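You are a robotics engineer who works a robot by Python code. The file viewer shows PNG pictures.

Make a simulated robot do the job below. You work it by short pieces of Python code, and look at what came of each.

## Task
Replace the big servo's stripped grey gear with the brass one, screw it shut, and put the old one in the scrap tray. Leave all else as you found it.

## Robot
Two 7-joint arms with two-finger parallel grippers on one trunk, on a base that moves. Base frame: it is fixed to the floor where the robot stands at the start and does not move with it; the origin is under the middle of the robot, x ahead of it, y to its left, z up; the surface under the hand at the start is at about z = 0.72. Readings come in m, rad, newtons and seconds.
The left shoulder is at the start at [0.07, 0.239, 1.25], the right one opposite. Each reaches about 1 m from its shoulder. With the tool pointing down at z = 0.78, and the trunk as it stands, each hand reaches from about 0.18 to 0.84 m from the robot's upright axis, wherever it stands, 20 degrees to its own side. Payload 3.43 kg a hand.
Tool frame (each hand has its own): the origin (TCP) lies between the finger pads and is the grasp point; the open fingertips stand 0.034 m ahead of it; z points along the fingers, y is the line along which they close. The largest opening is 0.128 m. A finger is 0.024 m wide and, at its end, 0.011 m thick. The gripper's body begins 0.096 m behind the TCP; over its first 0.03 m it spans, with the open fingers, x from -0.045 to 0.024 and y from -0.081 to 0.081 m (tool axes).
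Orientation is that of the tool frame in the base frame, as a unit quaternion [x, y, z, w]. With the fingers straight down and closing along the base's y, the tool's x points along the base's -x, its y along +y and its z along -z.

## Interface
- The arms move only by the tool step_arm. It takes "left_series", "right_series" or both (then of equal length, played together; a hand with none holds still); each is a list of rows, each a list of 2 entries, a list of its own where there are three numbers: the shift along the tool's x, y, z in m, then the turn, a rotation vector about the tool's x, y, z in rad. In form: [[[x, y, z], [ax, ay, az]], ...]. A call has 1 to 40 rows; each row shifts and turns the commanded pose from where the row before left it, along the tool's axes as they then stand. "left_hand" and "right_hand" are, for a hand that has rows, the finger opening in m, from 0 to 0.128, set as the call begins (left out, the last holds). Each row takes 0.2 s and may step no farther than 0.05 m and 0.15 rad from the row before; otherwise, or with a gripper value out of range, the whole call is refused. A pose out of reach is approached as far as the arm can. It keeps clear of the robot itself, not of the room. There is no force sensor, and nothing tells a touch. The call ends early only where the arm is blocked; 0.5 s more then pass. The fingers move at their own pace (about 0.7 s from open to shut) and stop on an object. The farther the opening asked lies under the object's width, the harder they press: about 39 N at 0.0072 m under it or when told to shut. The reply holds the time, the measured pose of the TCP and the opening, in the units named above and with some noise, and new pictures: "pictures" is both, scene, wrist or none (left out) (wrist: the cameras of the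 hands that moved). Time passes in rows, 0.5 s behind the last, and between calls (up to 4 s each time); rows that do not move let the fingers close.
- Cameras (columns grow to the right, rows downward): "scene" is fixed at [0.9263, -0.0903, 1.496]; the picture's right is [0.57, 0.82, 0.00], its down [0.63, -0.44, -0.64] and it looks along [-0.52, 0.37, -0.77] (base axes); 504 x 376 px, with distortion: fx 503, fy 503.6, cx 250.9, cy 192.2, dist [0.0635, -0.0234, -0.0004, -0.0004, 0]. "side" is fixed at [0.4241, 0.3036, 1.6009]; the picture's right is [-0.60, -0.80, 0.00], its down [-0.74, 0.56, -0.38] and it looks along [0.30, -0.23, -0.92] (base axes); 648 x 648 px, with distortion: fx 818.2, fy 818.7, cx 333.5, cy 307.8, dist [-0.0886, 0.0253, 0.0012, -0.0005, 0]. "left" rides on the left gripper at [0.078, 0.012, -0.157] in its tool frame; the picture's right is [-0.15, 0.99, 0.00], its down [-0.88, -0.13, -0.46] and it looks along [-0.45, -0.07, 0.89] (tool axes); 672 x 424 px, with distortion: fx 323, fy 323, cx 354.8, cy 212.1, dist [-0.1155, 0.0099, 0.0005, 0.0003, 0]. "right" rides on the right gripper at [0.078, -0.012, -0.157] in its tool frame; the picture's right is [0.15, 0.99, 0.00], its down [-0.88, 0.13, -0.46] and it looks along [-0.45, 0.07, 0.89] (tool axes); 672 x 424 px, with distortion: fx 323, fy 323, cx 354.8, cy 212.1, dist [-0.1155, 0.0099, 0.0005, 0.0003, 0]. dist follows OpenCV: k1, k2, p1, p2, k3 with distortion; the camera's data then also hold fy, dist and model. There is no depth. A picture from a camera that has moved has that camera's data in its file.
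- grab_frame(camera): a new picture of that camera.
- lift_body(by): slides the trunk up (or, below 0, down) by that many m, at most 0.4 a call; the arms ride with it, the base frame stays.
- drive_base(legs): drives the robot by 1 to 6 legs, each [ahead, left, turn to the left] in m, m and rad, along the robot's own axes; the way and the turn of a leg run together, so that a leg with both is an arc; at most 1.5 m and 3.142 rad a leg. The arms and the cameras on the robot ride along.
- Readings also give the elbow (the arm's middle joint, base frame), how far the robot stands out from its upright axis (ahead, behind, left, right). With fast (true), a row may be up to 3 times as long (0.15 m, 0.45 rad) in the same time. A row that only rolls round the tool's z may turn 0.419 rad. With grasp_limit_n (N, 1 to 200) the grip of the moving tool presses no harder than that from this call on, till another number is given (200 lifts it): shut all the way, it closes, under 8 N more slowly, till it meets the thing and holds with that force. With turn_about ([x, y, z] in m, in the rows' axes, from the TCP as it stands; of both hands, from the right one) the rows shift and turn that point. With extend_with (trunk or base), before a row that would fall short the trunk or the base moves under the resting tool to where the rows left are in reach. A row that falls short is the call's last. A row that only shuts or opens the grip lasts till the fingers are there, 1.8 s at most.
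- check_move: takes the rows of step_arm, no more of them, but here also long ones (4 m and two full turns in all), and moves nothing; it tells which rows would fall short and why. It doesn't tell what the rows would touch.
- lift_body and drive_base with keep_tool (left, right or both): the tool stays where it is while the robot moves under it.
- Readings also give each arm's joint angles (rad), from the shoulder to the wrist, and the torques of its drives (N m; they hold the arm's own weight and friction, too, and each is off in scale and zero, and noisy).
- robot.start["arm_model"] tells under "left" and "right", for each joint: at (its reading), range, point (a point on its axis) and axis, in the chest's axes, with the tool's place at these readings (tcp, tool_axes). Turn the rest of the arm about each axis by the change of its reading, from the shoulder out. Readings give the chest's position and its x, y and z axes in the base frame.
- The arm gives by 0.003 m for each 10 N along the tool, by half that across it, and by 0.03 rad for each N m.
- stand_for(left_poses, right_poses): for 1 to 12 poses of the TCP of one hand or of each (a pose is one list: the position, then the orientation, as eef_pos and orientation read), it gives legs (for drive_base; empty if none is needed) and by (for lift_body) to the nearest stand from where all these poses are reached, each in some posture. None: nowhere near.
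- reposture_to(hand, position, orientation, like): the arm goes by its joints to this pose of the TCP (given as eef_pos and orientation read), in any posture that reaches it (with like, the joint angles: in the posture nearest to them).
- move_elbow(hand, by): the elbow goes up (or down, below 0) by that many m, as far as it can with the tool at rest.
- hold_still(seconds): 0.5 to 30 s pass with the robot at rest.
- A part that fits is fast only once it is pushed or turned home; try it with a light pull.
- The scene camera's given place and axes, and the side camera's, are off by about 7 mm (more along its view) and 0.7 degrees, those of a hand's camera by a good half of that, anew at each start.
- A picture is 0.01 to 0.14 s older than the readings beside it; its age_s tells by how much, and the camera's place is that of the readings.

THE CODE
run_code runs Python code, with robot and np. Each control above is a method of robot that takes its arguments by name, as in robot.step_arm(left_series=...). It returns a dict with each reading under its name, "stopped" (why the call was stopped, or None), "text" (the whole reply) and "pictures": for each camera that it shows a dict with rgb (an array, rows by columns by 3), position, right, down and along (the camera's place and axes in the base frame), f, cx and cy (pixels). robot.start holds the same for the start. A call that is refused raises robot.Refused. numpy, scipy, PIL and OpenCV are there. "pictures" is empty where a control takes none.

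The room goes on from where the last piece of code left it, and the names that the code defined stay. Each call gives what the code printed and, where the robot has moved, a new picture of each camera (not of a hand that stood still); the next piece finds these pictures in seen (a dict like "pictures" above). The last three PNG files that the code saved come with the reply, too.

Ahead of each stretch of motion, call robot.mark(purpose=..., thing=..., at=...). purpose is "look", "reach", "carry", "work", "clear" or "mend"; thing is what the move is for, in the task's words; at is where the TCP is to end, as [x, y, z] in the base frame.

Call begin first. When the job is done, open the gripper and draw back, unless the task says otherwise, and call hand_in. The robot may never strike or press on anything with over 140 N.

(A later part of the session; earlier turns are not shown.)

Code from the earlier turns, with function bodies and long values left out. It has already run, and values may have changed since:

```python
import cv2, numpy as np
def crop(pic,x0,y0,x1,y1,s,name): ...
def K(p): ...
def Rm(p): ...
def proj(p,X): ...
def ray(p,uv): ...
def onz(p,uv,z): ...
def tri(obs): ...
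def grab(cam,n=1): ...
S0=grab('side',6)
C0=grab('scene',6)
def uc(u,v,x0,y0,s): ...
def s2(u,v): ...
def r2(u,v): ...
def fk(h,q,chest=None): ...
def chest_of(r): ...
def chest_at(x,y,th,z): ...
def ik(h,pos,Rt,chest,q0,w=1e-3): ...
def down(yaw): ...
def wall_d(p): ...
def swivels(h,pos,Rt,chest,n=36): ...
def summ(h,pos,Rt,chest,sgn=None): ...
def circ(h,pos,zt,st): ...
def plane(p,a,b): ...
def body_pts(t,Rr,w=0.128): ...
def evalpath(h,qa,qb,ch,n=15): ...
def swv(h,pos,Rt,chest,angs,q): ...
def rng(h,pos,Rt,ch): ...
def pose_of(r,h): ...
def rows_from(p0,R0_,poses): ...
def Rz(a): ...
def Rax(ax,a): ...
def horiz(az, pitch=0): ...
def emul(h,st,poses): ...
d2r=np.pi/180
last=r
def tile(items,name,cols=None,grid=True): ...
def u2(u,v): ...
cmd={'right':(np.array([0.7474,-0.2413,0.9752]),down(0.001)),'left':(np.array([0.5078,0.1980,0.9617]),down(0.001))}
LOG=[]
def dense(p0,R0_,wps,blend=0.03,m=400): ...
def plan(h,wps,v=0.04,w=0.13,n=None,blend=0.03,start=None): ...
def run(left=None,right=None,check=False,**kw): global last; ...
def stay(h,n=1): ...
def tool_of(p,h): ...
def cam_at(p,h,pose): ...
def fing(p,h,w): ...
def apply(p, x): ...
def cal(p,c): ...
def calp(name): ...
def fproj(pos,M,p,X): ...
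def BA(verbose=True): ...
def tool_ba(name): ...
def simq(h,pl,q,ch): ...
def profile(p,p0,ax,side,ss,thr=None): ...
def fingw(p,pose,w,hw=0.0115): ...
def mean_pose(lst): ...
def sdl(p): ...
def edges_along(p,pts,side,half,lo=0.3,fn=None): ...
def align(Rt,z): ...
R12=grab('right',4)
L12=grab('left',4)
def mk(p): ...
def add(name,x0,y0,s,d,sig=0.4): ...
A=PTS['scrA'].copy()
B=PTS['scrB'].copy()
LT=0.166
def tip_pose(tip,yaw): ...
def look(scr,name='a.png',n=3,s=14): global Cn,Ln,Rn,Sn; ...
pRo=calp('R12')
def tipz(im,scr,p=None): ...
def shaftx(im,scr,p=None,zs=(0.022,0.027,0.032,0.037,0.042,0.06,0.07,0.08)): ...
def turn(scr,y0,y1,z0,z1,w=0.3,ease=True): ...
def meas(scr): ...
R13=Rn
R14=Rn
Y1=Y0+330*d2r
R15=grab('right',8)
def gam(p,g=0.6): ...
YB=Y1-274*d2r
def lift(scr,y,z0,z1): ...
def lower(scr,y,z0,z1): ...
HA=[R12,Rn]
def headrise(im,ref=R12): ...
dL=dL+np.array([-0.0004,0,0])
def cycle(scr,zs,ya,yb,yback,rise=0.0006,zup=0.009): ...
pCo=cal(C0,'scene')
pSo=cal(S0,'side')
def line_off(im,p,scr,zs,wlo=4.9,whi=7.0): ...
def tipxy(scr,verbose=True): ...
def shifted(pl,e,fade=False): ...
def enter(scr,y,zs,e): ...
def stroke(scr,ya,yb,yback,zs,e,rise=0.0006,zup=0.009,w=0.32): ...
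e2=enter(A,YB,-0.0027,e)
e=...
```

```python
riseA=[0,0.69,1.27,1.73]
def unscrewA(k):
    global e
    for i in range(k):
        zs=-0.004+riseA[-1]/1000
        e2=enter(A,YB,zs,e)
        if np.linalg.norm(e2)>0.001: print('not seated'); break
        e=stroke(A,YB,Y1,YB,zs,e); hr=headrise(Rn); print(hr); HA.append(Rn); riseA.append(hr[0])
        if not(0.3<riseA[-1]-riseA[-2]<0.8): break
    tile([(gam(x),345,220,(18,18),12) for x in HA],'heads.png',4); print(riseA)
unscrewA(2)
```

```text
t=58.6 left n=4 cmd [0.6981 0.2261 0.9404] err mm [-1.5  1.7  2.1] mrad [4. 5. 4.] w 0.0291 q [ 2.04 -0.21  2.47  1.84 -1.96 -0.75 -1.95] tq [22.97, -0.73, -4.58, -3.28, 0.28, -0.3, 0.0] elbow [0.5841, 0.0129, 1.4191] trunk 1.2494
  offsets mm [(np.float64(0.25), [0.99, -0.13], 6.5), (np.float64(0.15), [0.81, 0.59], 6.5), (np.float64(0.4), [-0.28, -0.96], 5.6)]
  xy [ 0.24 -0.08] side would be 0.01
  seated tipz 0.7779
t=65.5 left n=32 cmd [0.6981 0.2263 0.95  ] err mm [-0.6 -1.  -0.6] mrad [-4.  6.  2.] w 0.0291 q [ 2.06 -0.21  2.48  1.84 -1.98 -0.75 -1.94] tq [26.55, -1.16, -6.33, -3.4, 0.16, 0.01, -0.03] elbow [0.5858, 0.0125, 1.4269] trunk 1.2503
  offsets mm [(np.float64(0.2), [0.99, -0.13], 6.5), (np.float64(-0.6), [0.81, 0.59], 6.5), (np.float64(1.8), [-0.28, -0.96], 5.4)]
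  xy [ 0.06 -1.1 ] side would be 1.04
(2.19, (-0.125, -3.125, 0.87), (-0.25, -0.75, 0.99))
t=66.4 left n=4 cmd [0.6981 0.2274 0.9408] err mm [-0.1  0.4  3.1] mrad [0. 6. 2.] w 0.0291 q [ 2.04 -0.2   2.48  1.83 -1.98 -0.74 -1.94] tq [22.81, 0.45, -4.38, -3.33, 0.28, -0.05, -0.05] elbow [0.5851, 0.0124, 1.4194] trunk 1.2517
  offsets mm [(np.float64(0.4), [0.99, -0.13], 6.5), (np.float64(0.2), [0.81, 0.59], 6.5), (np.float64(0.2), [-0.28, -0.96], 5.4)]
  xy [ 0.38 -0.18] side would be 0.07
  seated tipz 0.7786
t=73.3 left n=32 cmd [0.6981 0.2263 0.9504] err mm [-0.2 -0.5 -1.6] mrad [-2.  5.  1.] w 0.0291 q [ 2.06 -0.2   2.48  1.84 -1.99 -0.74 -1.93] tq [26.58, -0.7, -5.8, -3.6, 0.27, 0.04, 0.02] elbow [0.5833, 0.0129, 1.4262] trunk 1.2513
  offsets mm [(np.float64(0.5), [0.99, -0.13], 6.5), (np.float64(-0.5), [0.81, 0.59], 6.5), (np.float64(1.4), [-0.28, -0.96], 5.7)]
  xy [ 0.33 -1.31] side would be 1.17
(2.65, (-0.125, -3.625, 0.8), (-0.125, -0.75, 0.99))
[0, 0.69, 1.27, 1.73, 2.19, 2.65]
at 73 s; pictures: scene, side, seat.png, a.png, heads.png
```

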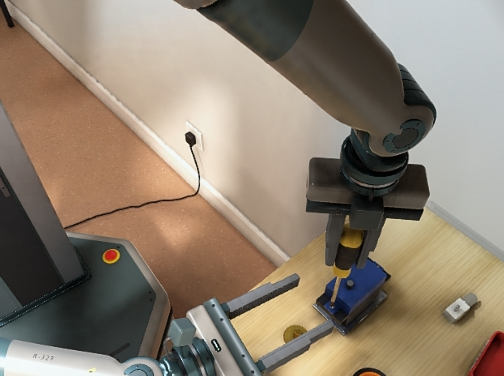

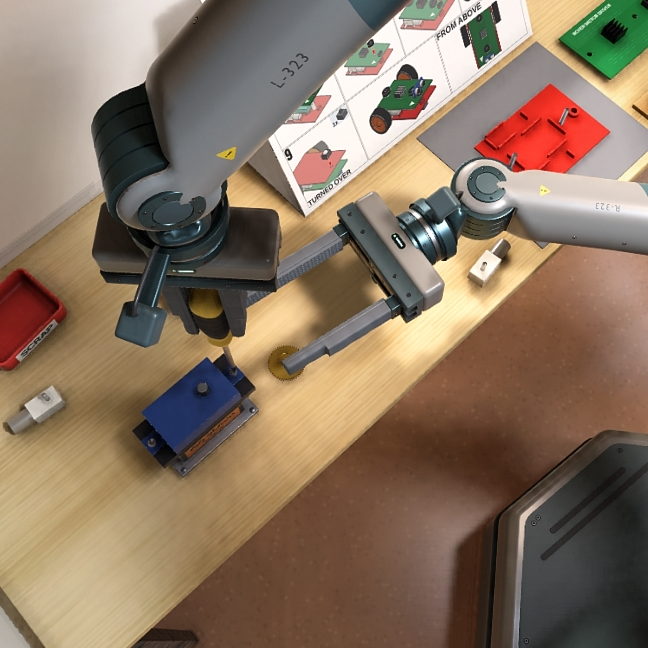

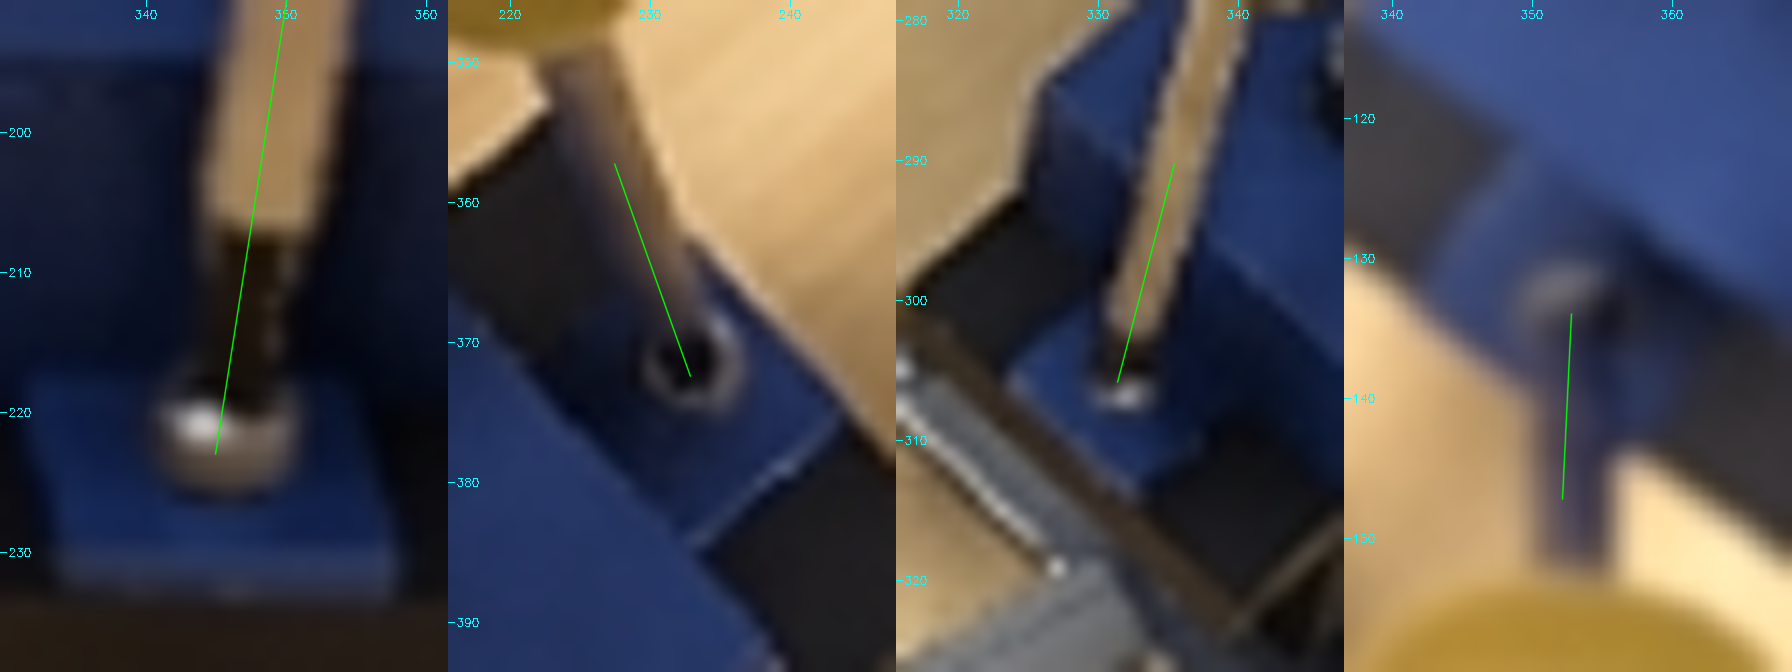

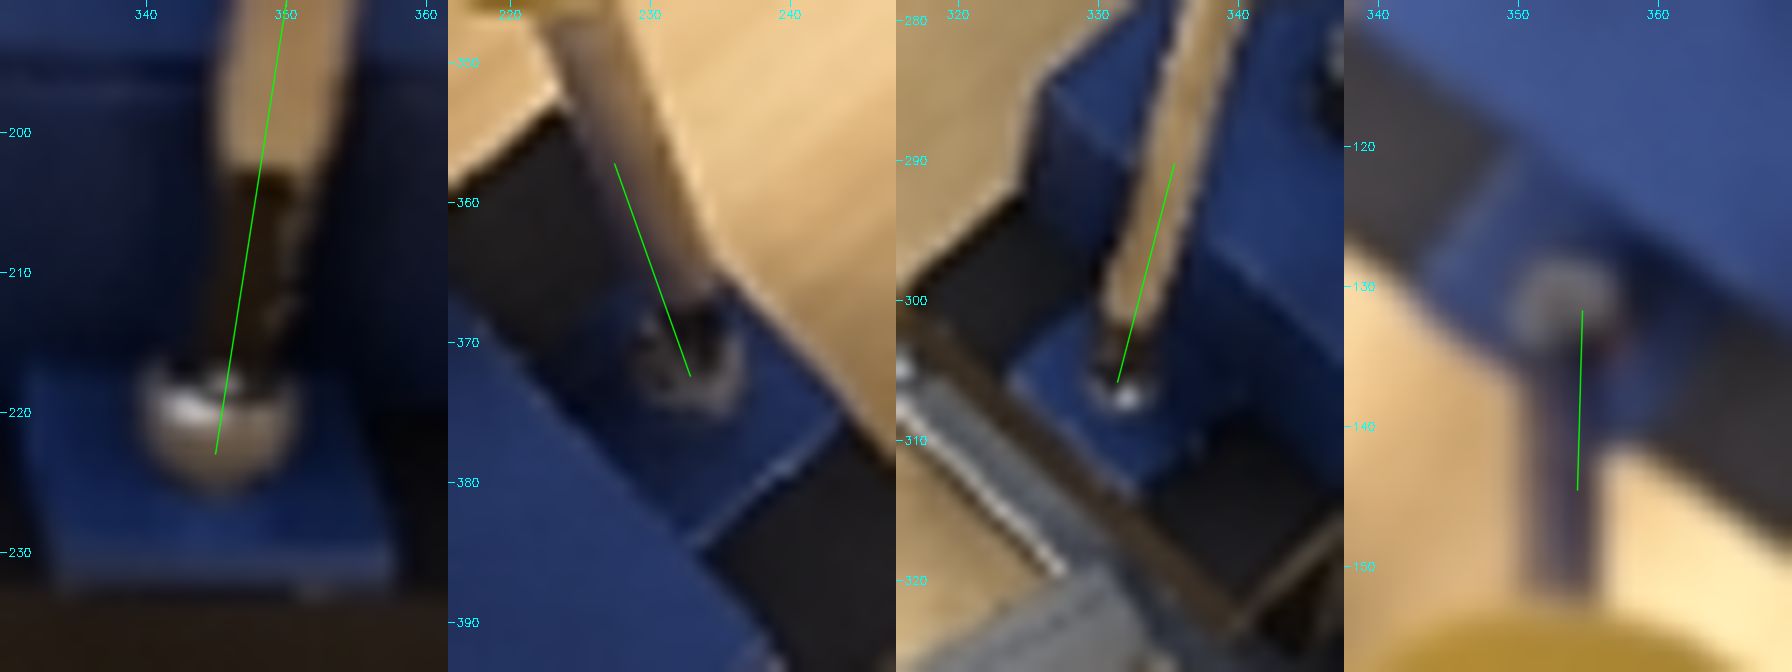

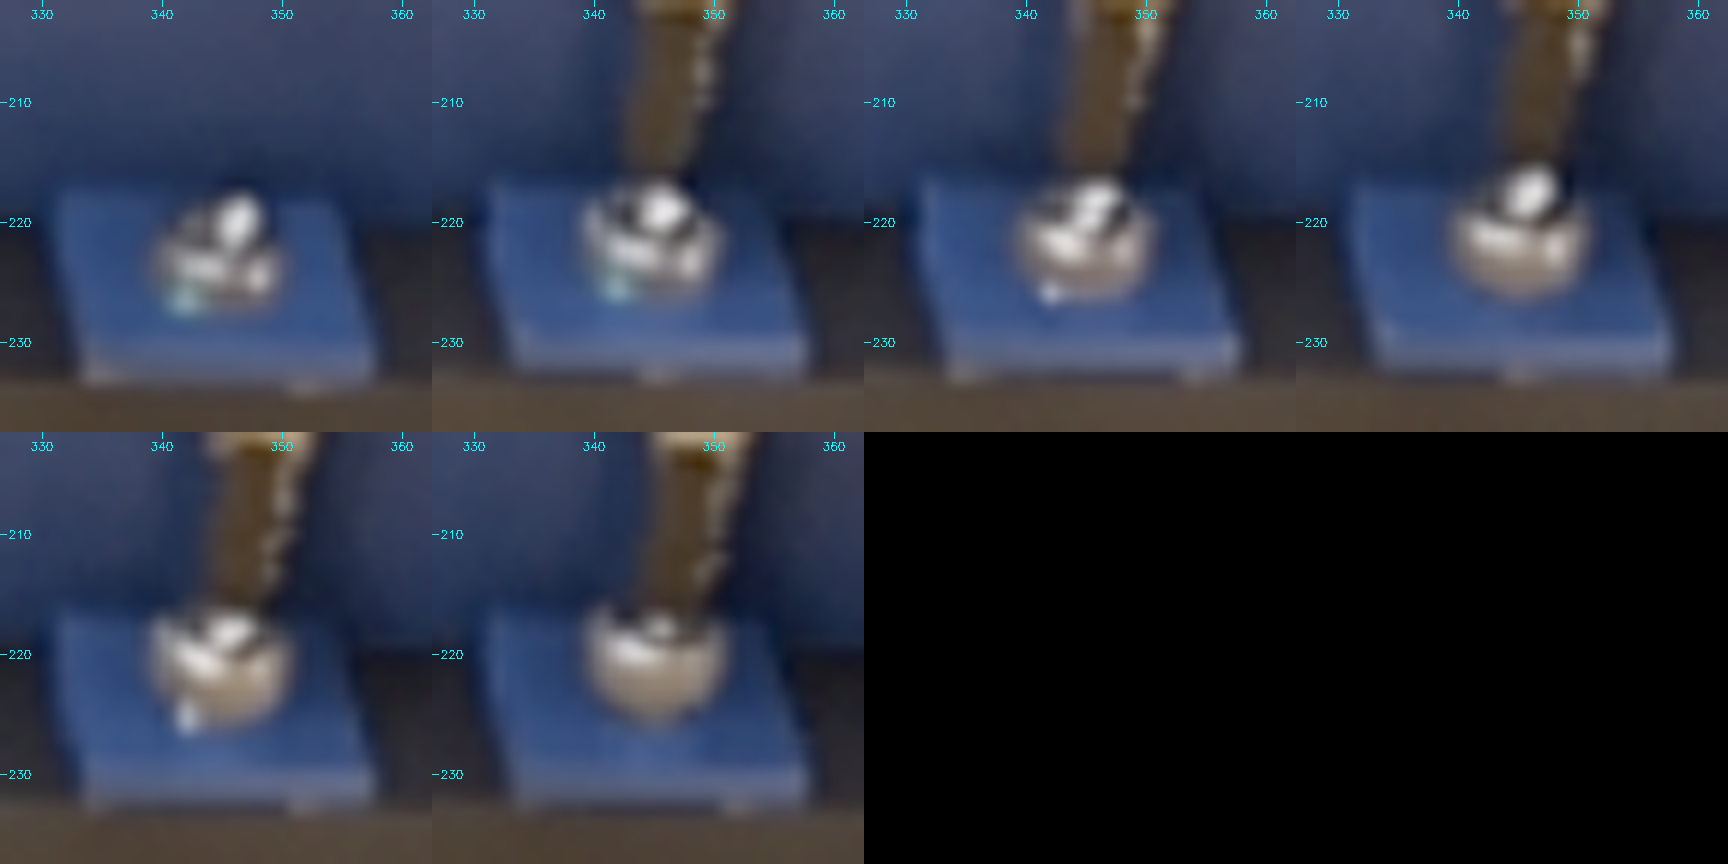

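```python
print([round(tipz(x,A),4) for x in HA[1:]])
tile([(gam(x),352,205,(45,70),5) for x in (L12,Ln)],'grip.png')
print([(round(c[0][2],4),r['left_eef_pos'][2],r['chest position'][2]) for h,c,r in LOG if h=='left'][-12:])
```

```text
[np.float64(0.7837), np.float64(0.7837), np.float64(0.7838), np.float64(0.7832), np.float64(0.7826)]
[(np.float64(0.9396), 0.9435, 1.2501), (np.float64(0.9386), 0.9419, 1.2502), (np.float64(0.9386), 0.9424, 1.251), (np.float64(0.9486), 0.9486, 1.2505), (np.float64(0.9396), 0.9425, 1.2492), (np.float64(0.9492), 0.9503, 1.2503), (np.float64(0.9399), 0.9423, 1.2504), (np.float64(0.9495), 0.9483, 1.2492), (np.float64(0.9404), 0.9425, 1.2494), (np.float64(0.95), 0.9494, 1.2503), (np.float64(0.9408), 0.9439, 1.2517), (np.float64(0.9504), 0.9488, 1.2513)]
at 73 s; pictures: grip.png
```

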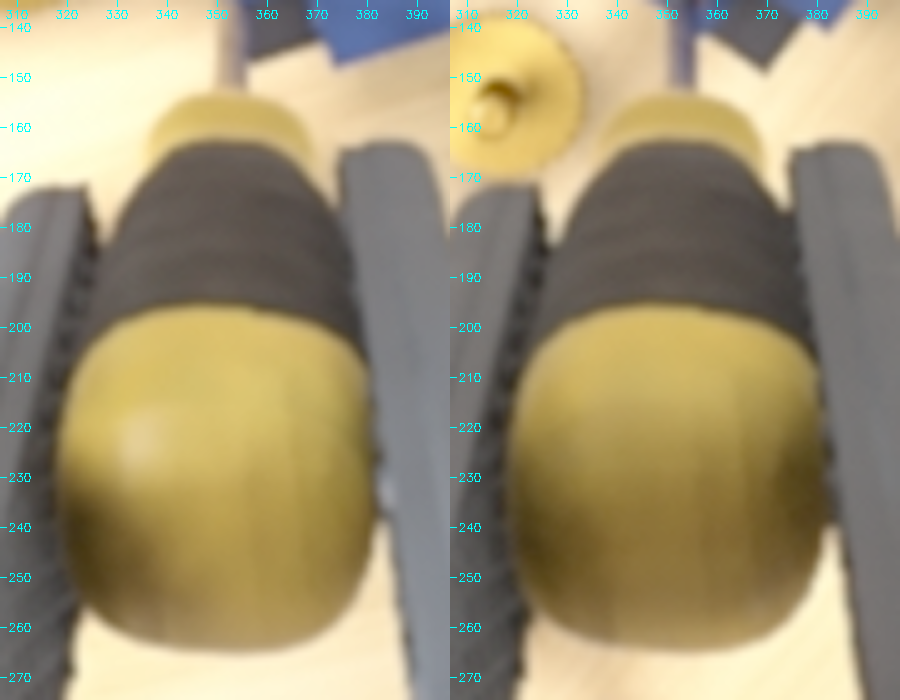

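```python
stroke.__defaults__=(0.0006,0.011,0.32)
unscrewA(2)
```

```text
t=74.4 left n=4 cmd [0.6978 0.2276 0.9413] err mm [-1.   0.5  3. ] mrad [-2.  5.  7.] w 0.0291 q [ 2.05 -0.2   2.48  1.83 -1.99 -0.74 -1.94] tq [21.02, 0.32, -3.9, -3.29, 0.33, 0.29, 0.01] elbow [0.5856, 0.0178, 1.425] trunk 1.2502
  offsets mm [(np.float64(0.35), [0.99, -0.13], 6.5), (np.float64(0.2), [0.81, 0.59], 6.5), (np.float64(-0.2), [-0.28, -0.96], 5.7)]
  xy [ 0.34 -0.12] side would be 0.03
  seated tipz 0.7793
t=81.2 left n=32 cmd [0.6981 0.2263 0.9529] err mm [-0.9 -1.8 -3.4] mrad [-0.  4.  7.] w 0.0291 q [ 2.06 -0.21  2.47  1.84 -1.99 -0.75 -1.93] tq [25.09, -0.8, -6.27, -3.87, 0.19, -0.05, 0.03] elbow [0.5835, 0.0085, 1.4281] trunk 1.2481
  offsets mm [(np.float64(0.35), [0.99, -0.13], 6.5), (np.float64(-1.2), [0.81, 0.59], 6.5), (np.float64(2.5), [-0.28, -0.96], 5.4)]
  xy [ 0.07 -2.14] side would be 2.04
(2.88, (-0.375, -3.875, 0.88), (-0.25, -0.75, 0.99))
[0, 0.69, 1.27, 1.73, 2.19, 2.65, 2.88]
at 81 s; pictures: scene, side, seat.png, a.png, heads.png
```

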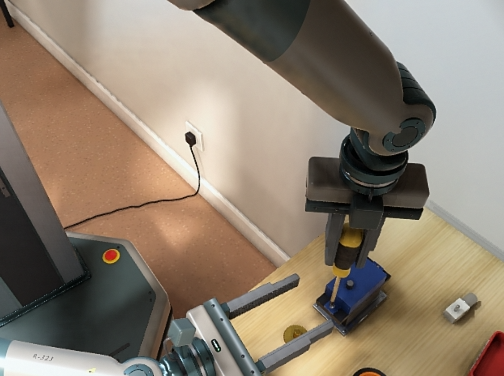

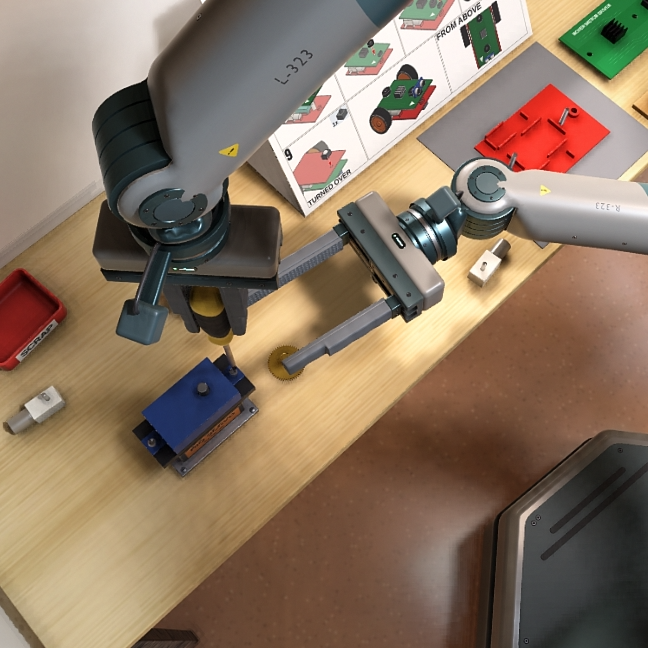

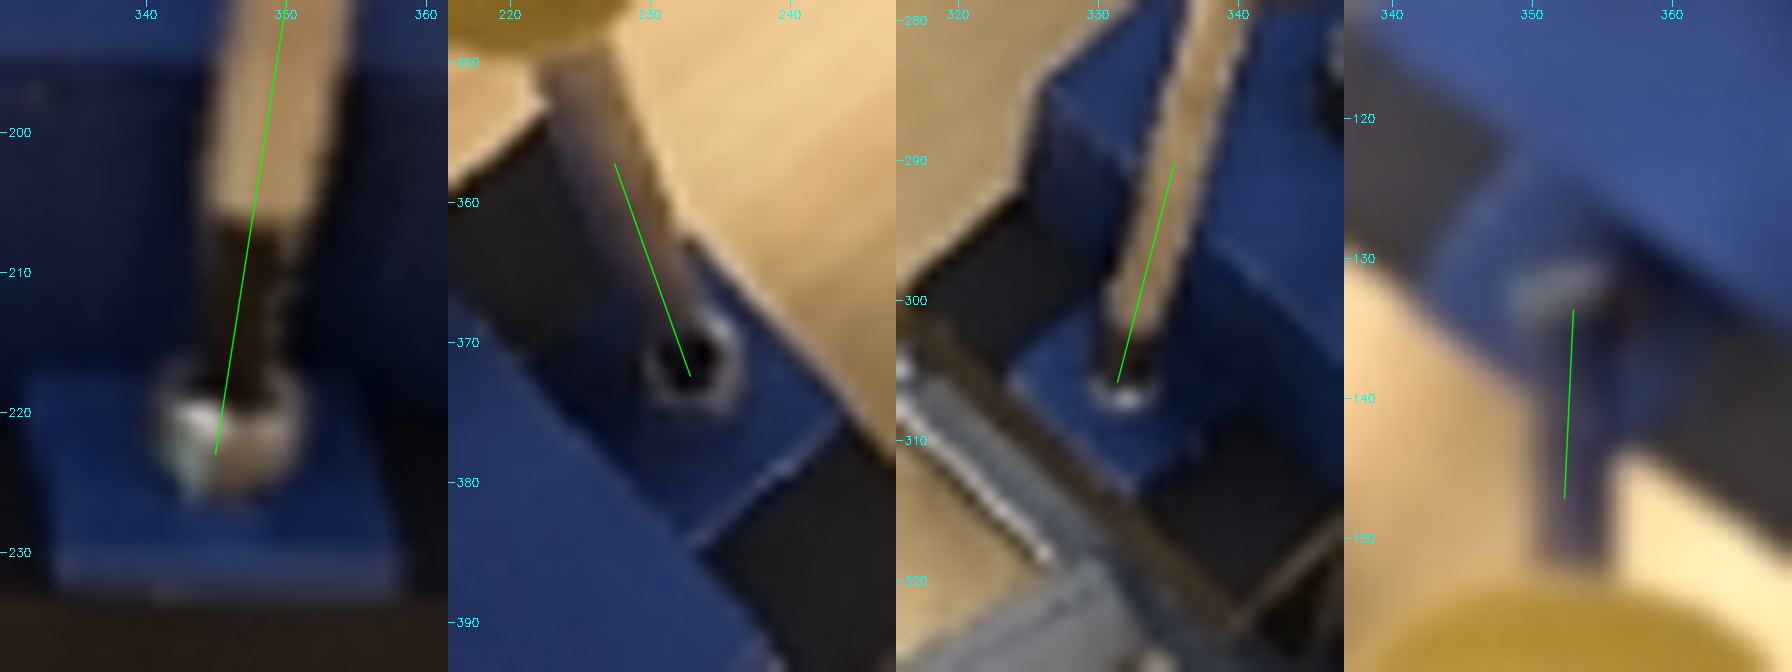

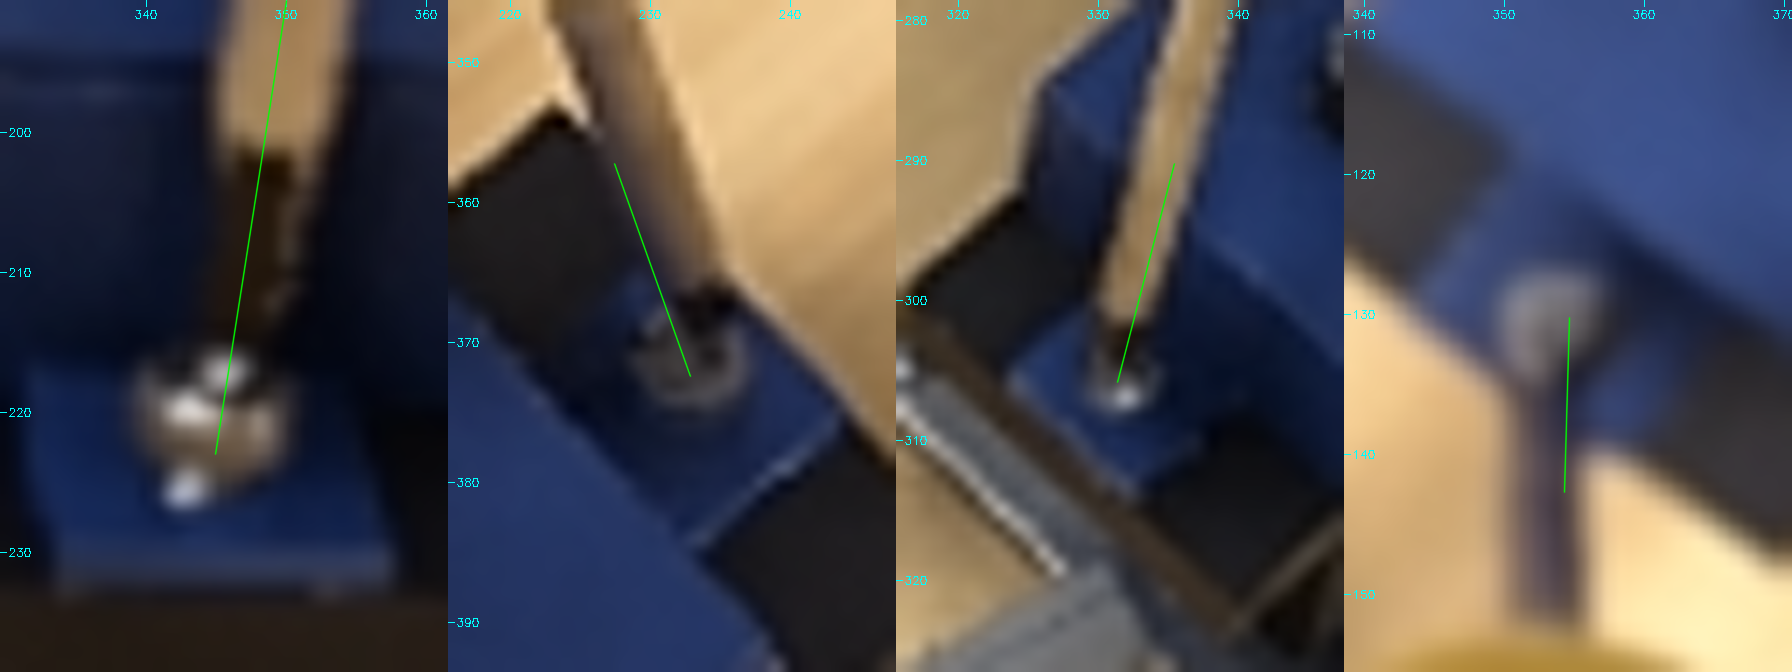

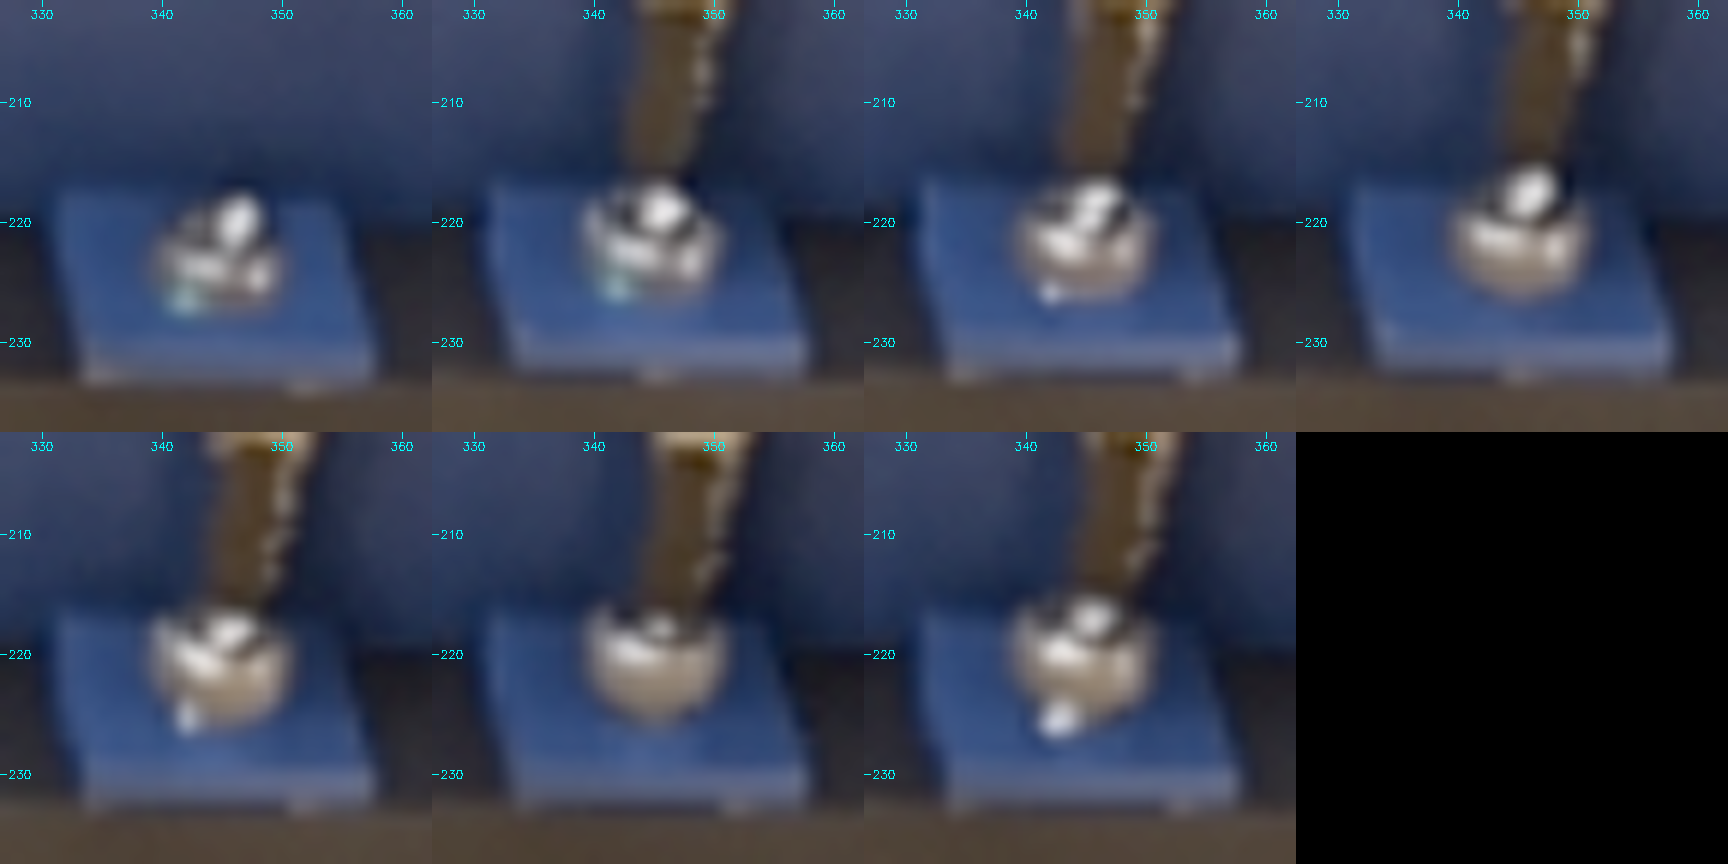

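```python
def tipz_c(e,scr):  # tip height, allowing for its sideways offset; same scale as the seated values
    return tipz(Rn,scr+e)
tz=tipz_c(e,A); exp=0.7837+(cmd['left'][0][2]-0.9486); print(tz,exp)
dL=dL+np.array([0,-0.0012,tz-exp]); e=e-np.array([0,-0.0012,0])
unscrewA(1); print(tipz_c(e,A),cmd['left'][0][2]+dL[2])
```

```text
0.7851269188423617 0.787987140986228
t=82.3 left n=4 cmd [0.6981 0.2284 0.9444] err mm [-0.2 -0.  -0.1] mrad [-2.  5.  7.] w 0.0291 q [ 2.05 -0.2   2.47  1.83 -1.98 -0.75 -1.93] tq [24.15, -0.42, -4.69, -3.7, 0.27, 0.15, 0.01] elbow [0.5877, 0.0141, 1.4215] trunk 1.2482
  offsets mm [(np.float64(0.55), [0.99, -0.13], 6.5), (np.float64(0.65), [0.81, 0.59], 6.5), (np.float64(-0.05), [-0.28, -0.96], 5.4)]
  xy [0.59 0.29] side would be -0.44
  seated tipz 0.7795
t=89.1 left n=32 cmd [0.6981 0.2275 0.956 ] err mm [-0.5  0.1 -2.6] mrad [-3.  3.  7.] w 0.0291 q [ 2.08 -0.2   2.48  1.84 -2.01 -0.74 -1.92] tq [25.34, -0.26, -5.81, -3.52, 0.17, -0.01, -0.06] elbow [0.5831, 0.0139, 1.4296] trunk 1.2477
  offsets mm [(np.float64(0.75), [0.99, -0.13], 6.5), (np.float64(0.35), [0.81, 0.59], 6.5), (np.float64(1.15), [-0.28, -0.96], 5.4)]
  xy [ 0.71 -0.38] side would be 0.17
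(2.76, (0.125, -3.625, 0.91), (-0.125, -0.625, 0.99))
[0, 0.69, 1.27, 1.73, 2.19, 2.65, 2.88, 2.76]
0.7681269188423617 0.9521069188423618
at 89 s; pictures: scene, side, seat.png, a.png, heads.png
```

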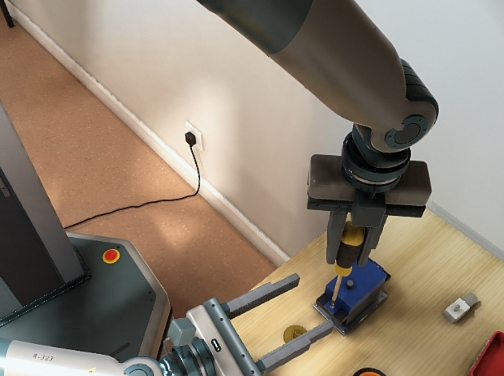

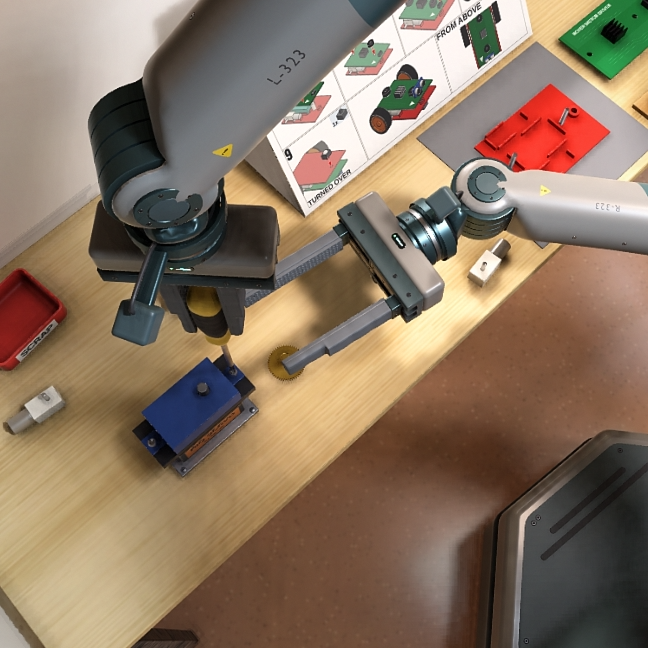

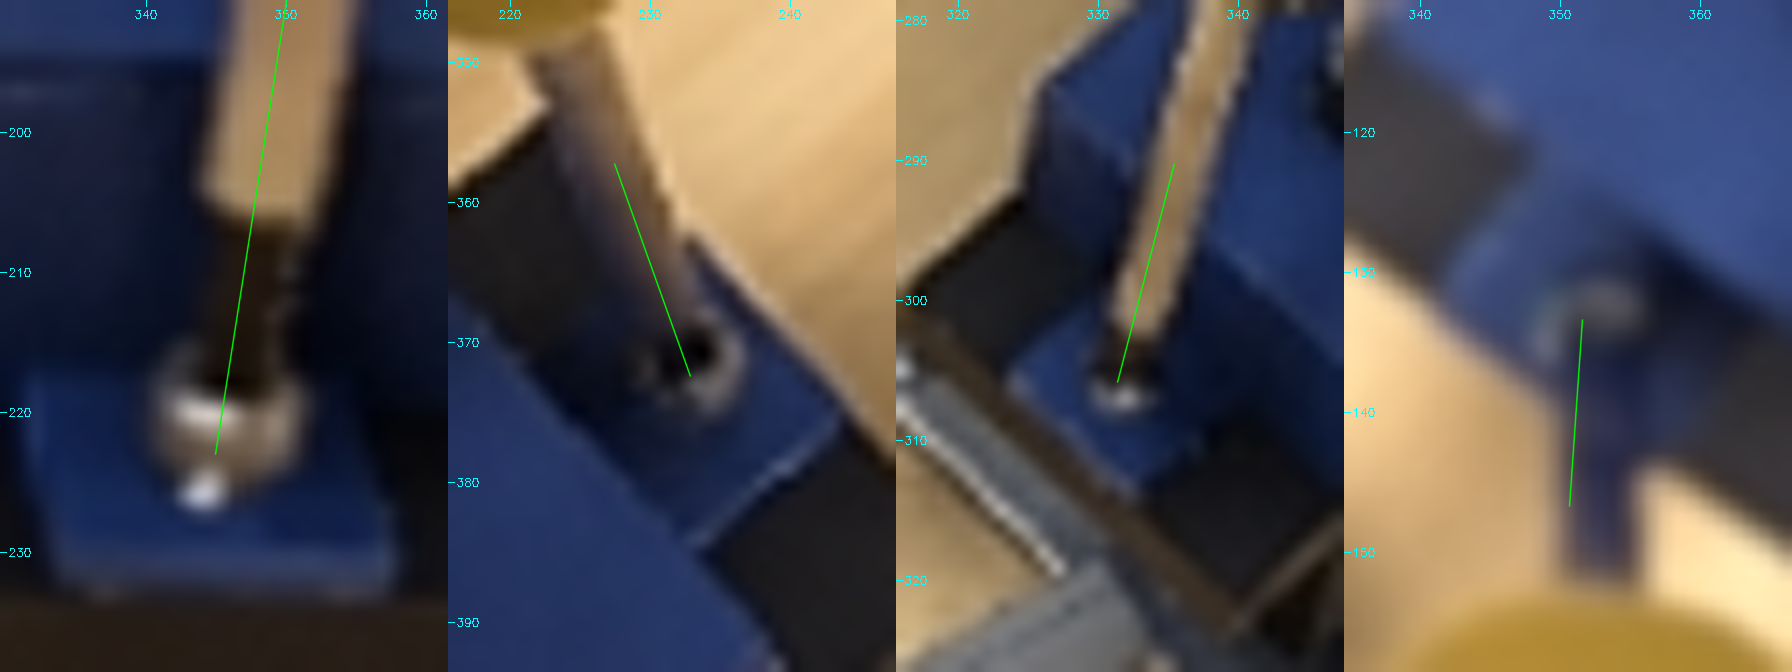

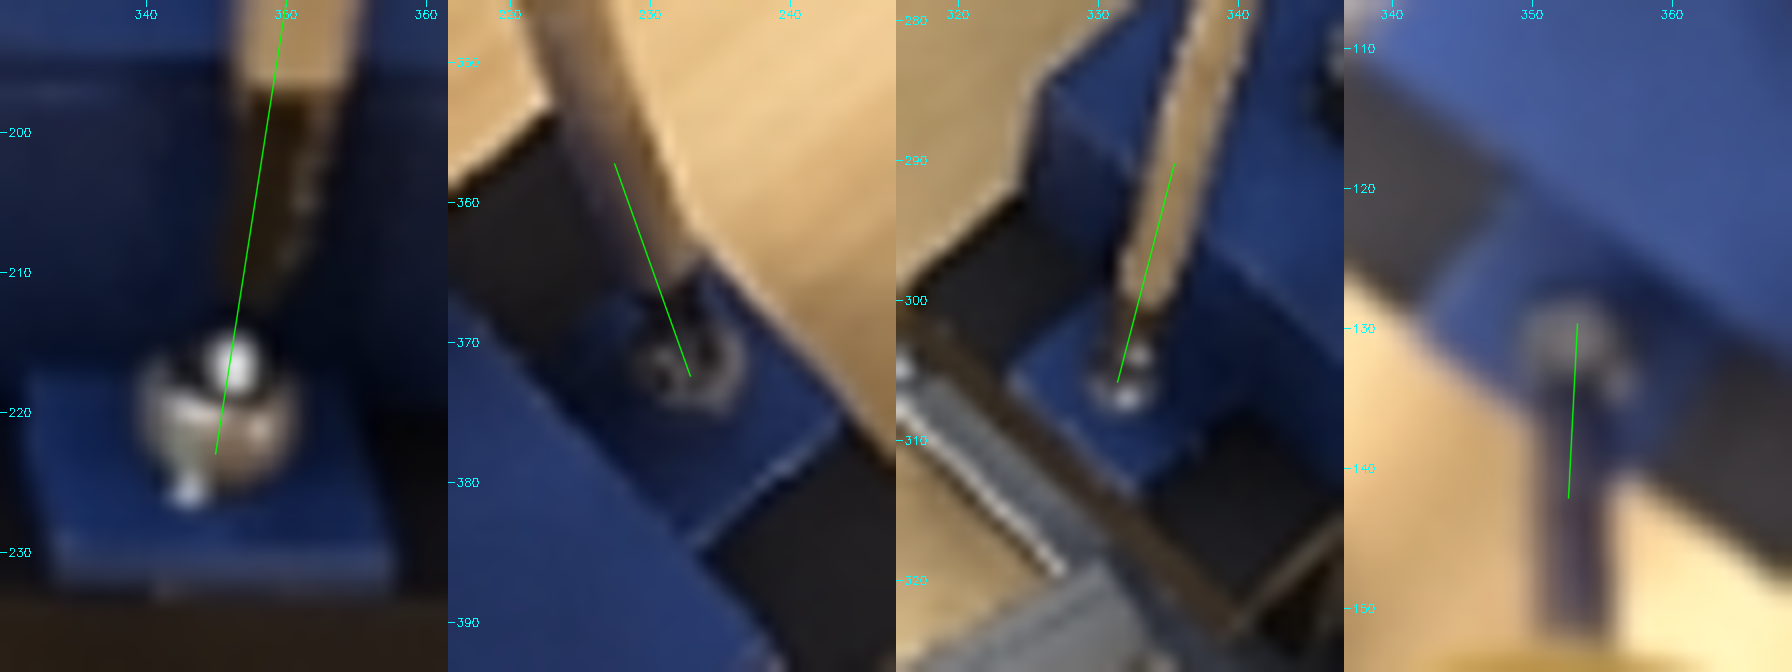

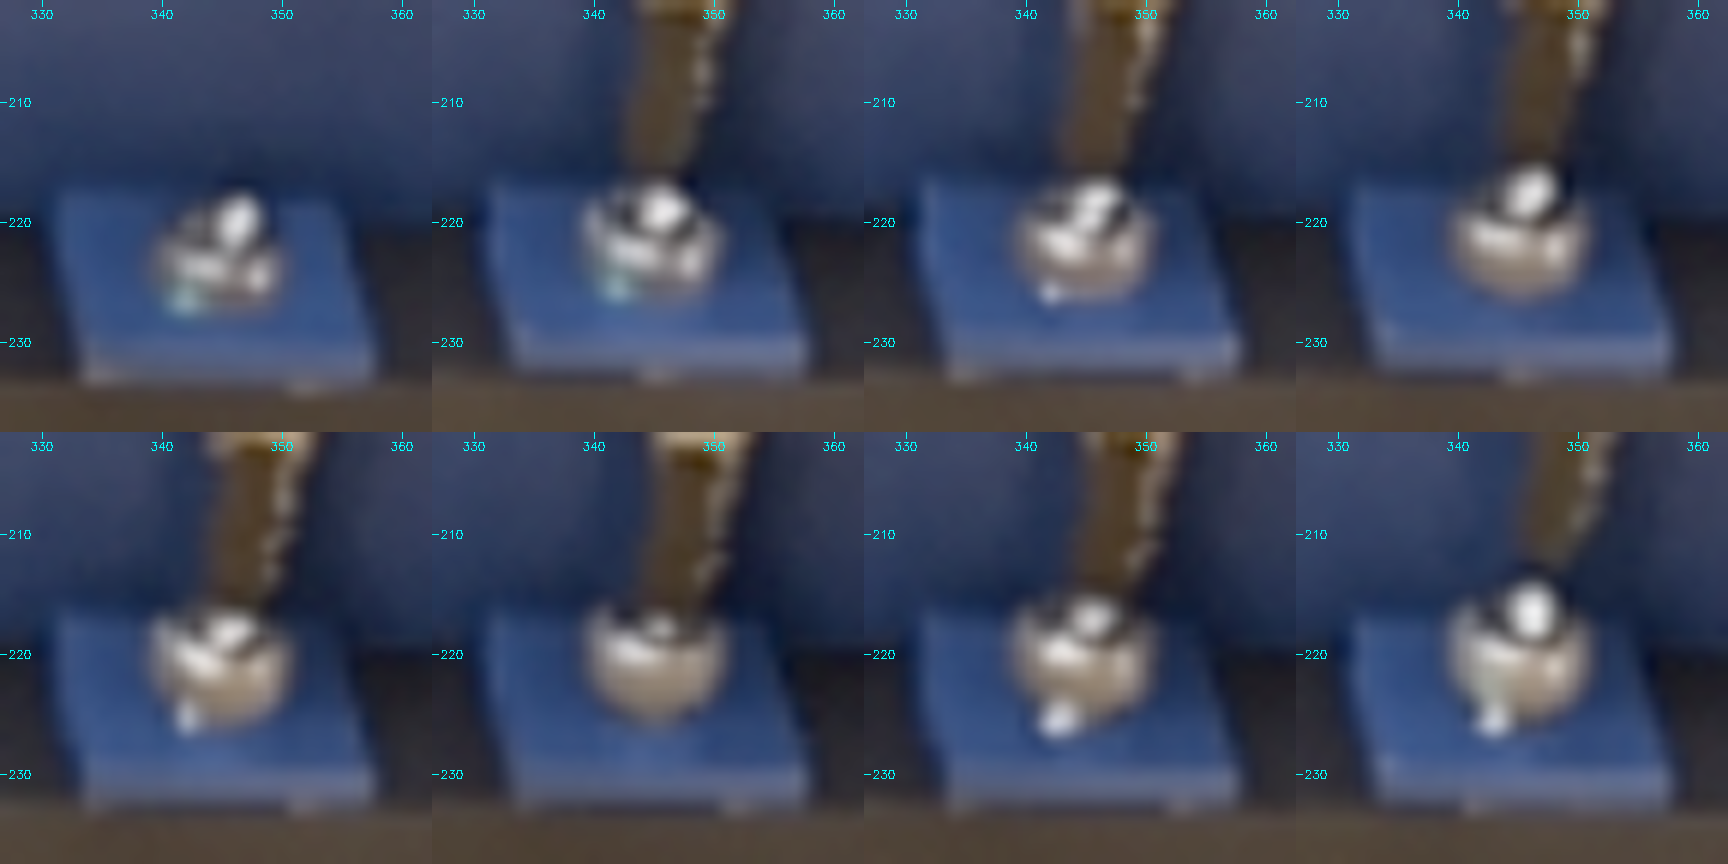

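```python
def collarz(im,scr,p=None):
    p=p or pRo; zz=np.arange(0.08,0.135,0.0001); vs=[]
    for dx in (-0.006,0.006):
        X=scr+[dx,0,0]+np.outer(zz,[0,0,1]); uv=proj(p,X).astype(np.float32)
        v=cv2.remap(im['rgb'].astype(np.float32),uv[:,0][None],uv[:,1][None],cv2.INTER_CUBIC)[0]; vs.append((v[:,0]-v[:,2])/(v.sum(1)+10))
    f=cv2.GaussianBlur(np.mean(vs,0)[None],(0,0),4)[0]; return scr[2]+zz[np.argmax(np.gradient(f))]
print([(round(collarz(x,A),4),round(tipz(x,A),4)) for x in (R13,R14,R15,HA[1],HA[3],Rn)], cmd['left'][0][2]+dL[2]-LT)
dL=dL+np.array([0.0005,-0.0003,0])
Y0B=-90*d2r; Y1B=Y0B+330*d2r; YBB=Y1B-274*d2r
pl=plan('left',[tip_pose([A[0],A[1],0.822]-dL,YB-0.1),tip_pose([B[0],B[1],0.822]-dL,Y0B+0.1),tip_pose(B+[0,0,0.006]-dL,Y0B)],v=0.025,blend=0.012)
print(np.round([p+dL-[0,0,LT] for p,_ in pl],3))
print(run(left=pl+turn(B,Y0B,Y1B,0.0,0.0,w=0.4),check=True))
robot.mark(purpose='carry',thing='screwdriver to the far screw',at=pl[-1][0].tolist())
run(left=pl); print([l for l in last['text'].split('\n') if 'allow' in l])
def look(scr,name='a.png',n=3,s=14):
    global Rn,Sn,Ln,Cn
    Rn=grab('right',n);Sn=grab('side',n);Ln=grab('left',n);Cn=grab('scene',n); it=[]
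    for im,p in ((Rn,pRo),(Sn,pSo),(Cn,pCo),(Ln,cal(Ln,'left'))):
        c=proj(p,scr+[0,0,0.008 if (scr[1]<0.3 or p is not pRo) else 0.03])[0]; it.append((gam(im,0.7),c[0],c[1],(16,20),s,[proj(p,[scr,scr+[0,0,0.06]])]))
    tile(it,name)
look(B); e=tipxy(B); print(collarz(Rn,B+e))
```

```text
[(np.float64(0.8776), np.float64(0.7773)), (np.float64(0.8768), np.float64(0.7763)), (np.float64(0.8773), np.float64(0.7767)), (np.float64(0.8844), np.float64(0.7837)), (np.float64(0.8851), np.float64(0.7838)), (np.float64(0.8889), np.float64(0.7878))] 0.7861069188423617
[[0.696 0.227 0.796]
 [0.696 0.227 0.815]
 [0.694 0.245 0.822]
 [0.692 0.266 0.822]
 [0.69  0.287 0.822]
 [0.688 0.308 0.822]
 [0.686 0.329 0.822]
 [0.685 0.337 0.803]
 [0.685 0.337 0.788]
 [0.685 0.337 0.782]]
every row is in reach
t=91.6 left n=10 cmd [0.6865 0.3372 0.9515] err mm [-2.9  1.1 -3.6] mrad [-0.  3. 10.] w 0.0291 q [ 2.05  0.03  2.42  1.74 -2.11 -0.74 -2.86] tq [25.2, -3.43, -5.08, -4.26, 0.34, -0.05, -0.06] elbow [0.5886, 0.1138, 1.4251] trunk 1.2497
["left joints allow a turn about the tool's z of: [0.175, -5.934]"]
  offsets mm [(np.float64(-1.7), [1.0, -0.05], 5.5), (np.float64(-2.05), [0.87, 0.49], 5.4), (np.float64(-0.6), [0.12, -0.99], 6.5)]
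  xy [-1.76 -1.05] side would be 0.83
0.8856287872475076
at 92 s; pictures: scene, left, side, a.png
```

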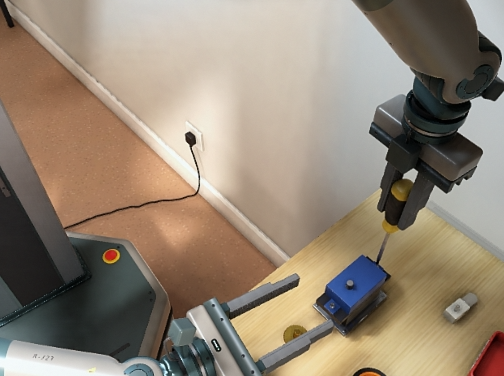

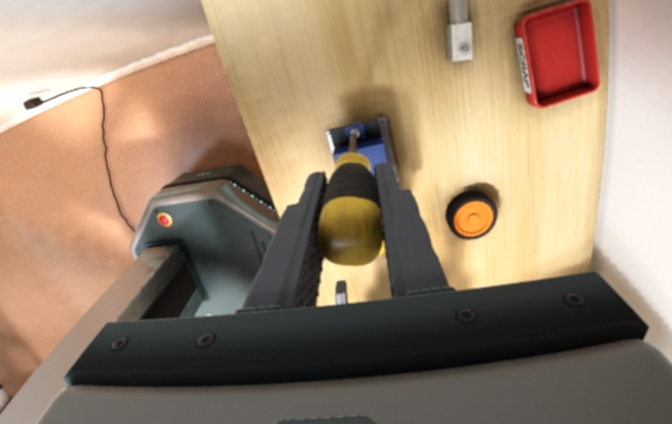

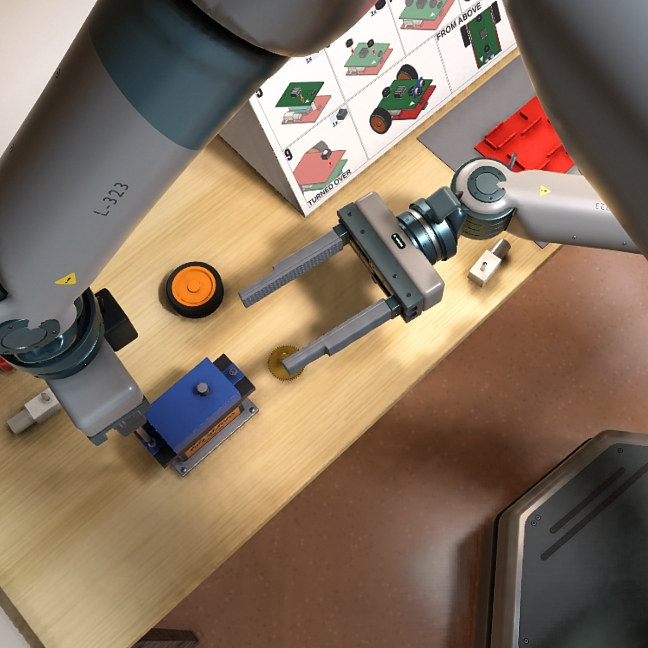

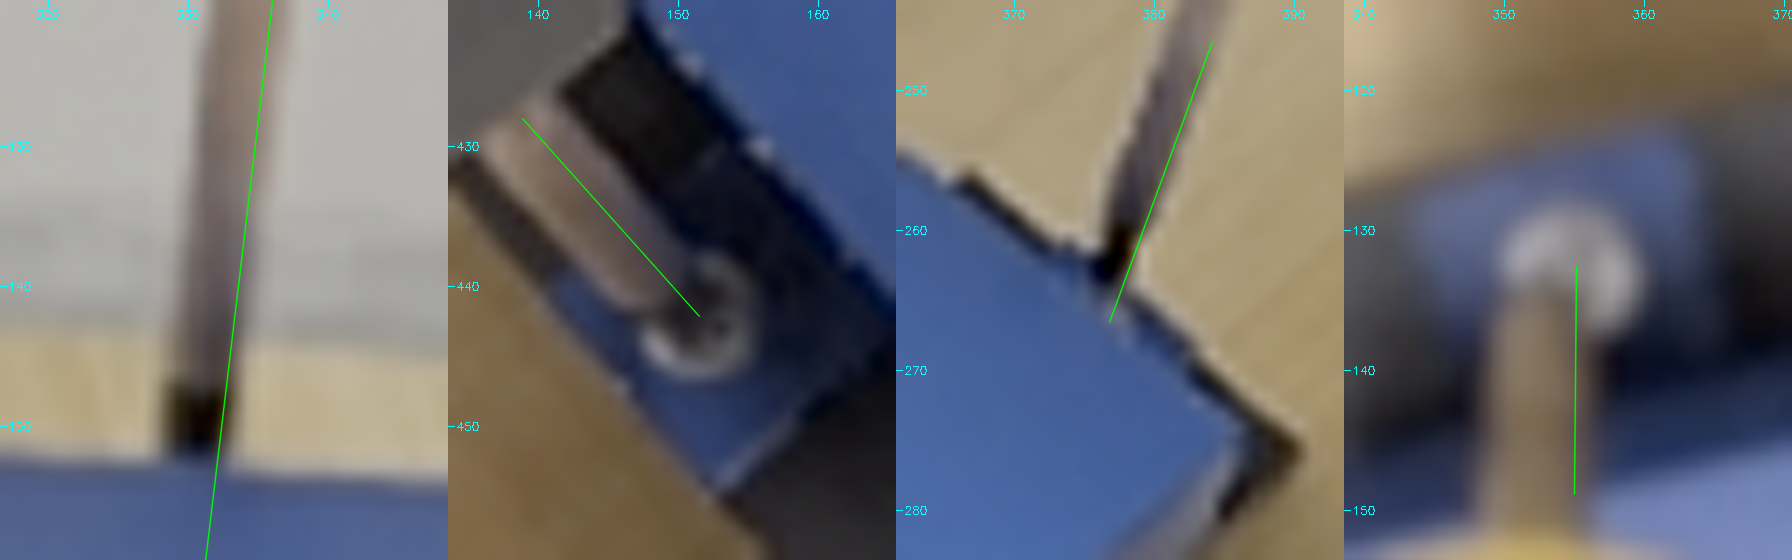

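```python
BIAS={'A':np.array([0.35,0.25,0.0])*1e-3,'B':np.zeros(3)}
def tipxy(scr,verbose=True):
    global OFFS
    a=scr[1]<0.3; zs=np.arange(0.024,0.046,0.002) if a else np.arange(0.03,0.052,0.002)
    m=[line_off(Rn,pRo,scr,zs),line_off(Cn,pCo,scr,zs),line_off(Sn,pSo,scr,np.arange(0.022,0.044,0.002))]
    OFFS=np.array([x[0] for x in m]); o=OFFS-BIAS['A' if a else 'B']; M=np.array([x[1][:2] for x in m]); W=np.array([1,0.7,0.5])
    xy=np.linalg.lstsq(M*W[:,None],o*W,rcond=None)[0]; res=o-M@xy
    if abs(res).max()>0.0009: xy=np.linalg.solve(M[:2],o[:2])
    if verbose: print('  offs',np.round(OFFS*1000,2),'xy',np.round(xy*1000,2),'res',np.round(res*1000,1),'height',round(collarz(Rn,scr+np.r_[xy,0])-0.1005,4))
    return np.r_[xy,0]
def enter(scr,y,zs,e):
    z0=cmd['left'][0][2]-LT+dL[2]-scr[2]
    run(left=shifted(lower(scr,y,z0,zs),e)); look(scr,'seat.png',n=2); return tipxy(scr)
dL=dL+np.array([-0.0018,0.0004,0])
robot.mark(purpose='work',thing='far screw',at=tip_pose(B-[0,0,0.004]-dL,Y0B)[0].tolist())
e2=enter(B,Y0B,-0.004,np.zeros(3))
```

```text
t=92.7 left n=4 cmd [0.6883 0.3368 0.9415] err mm [-3.  -1.6  0.7] mrad [4. 4. 8.] w 0.0291 q [ 2.04  0.02  2.42  1.72 -2.11 -0.73 -2.85] tq [21.62, -2.57, -3.62, -4.51, 0.21, -0.18, 0.05] elbow [0.5892, 0.11, 1.4184] trunk 1.2498
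  offs [ 0.55 -0.9   0.5 ] xy [ 0.23 -1.09] res [ 0.3 -0.6 -0.6] height 0.7782
at 93 s; pictures: scene, left, side, seat.png
```

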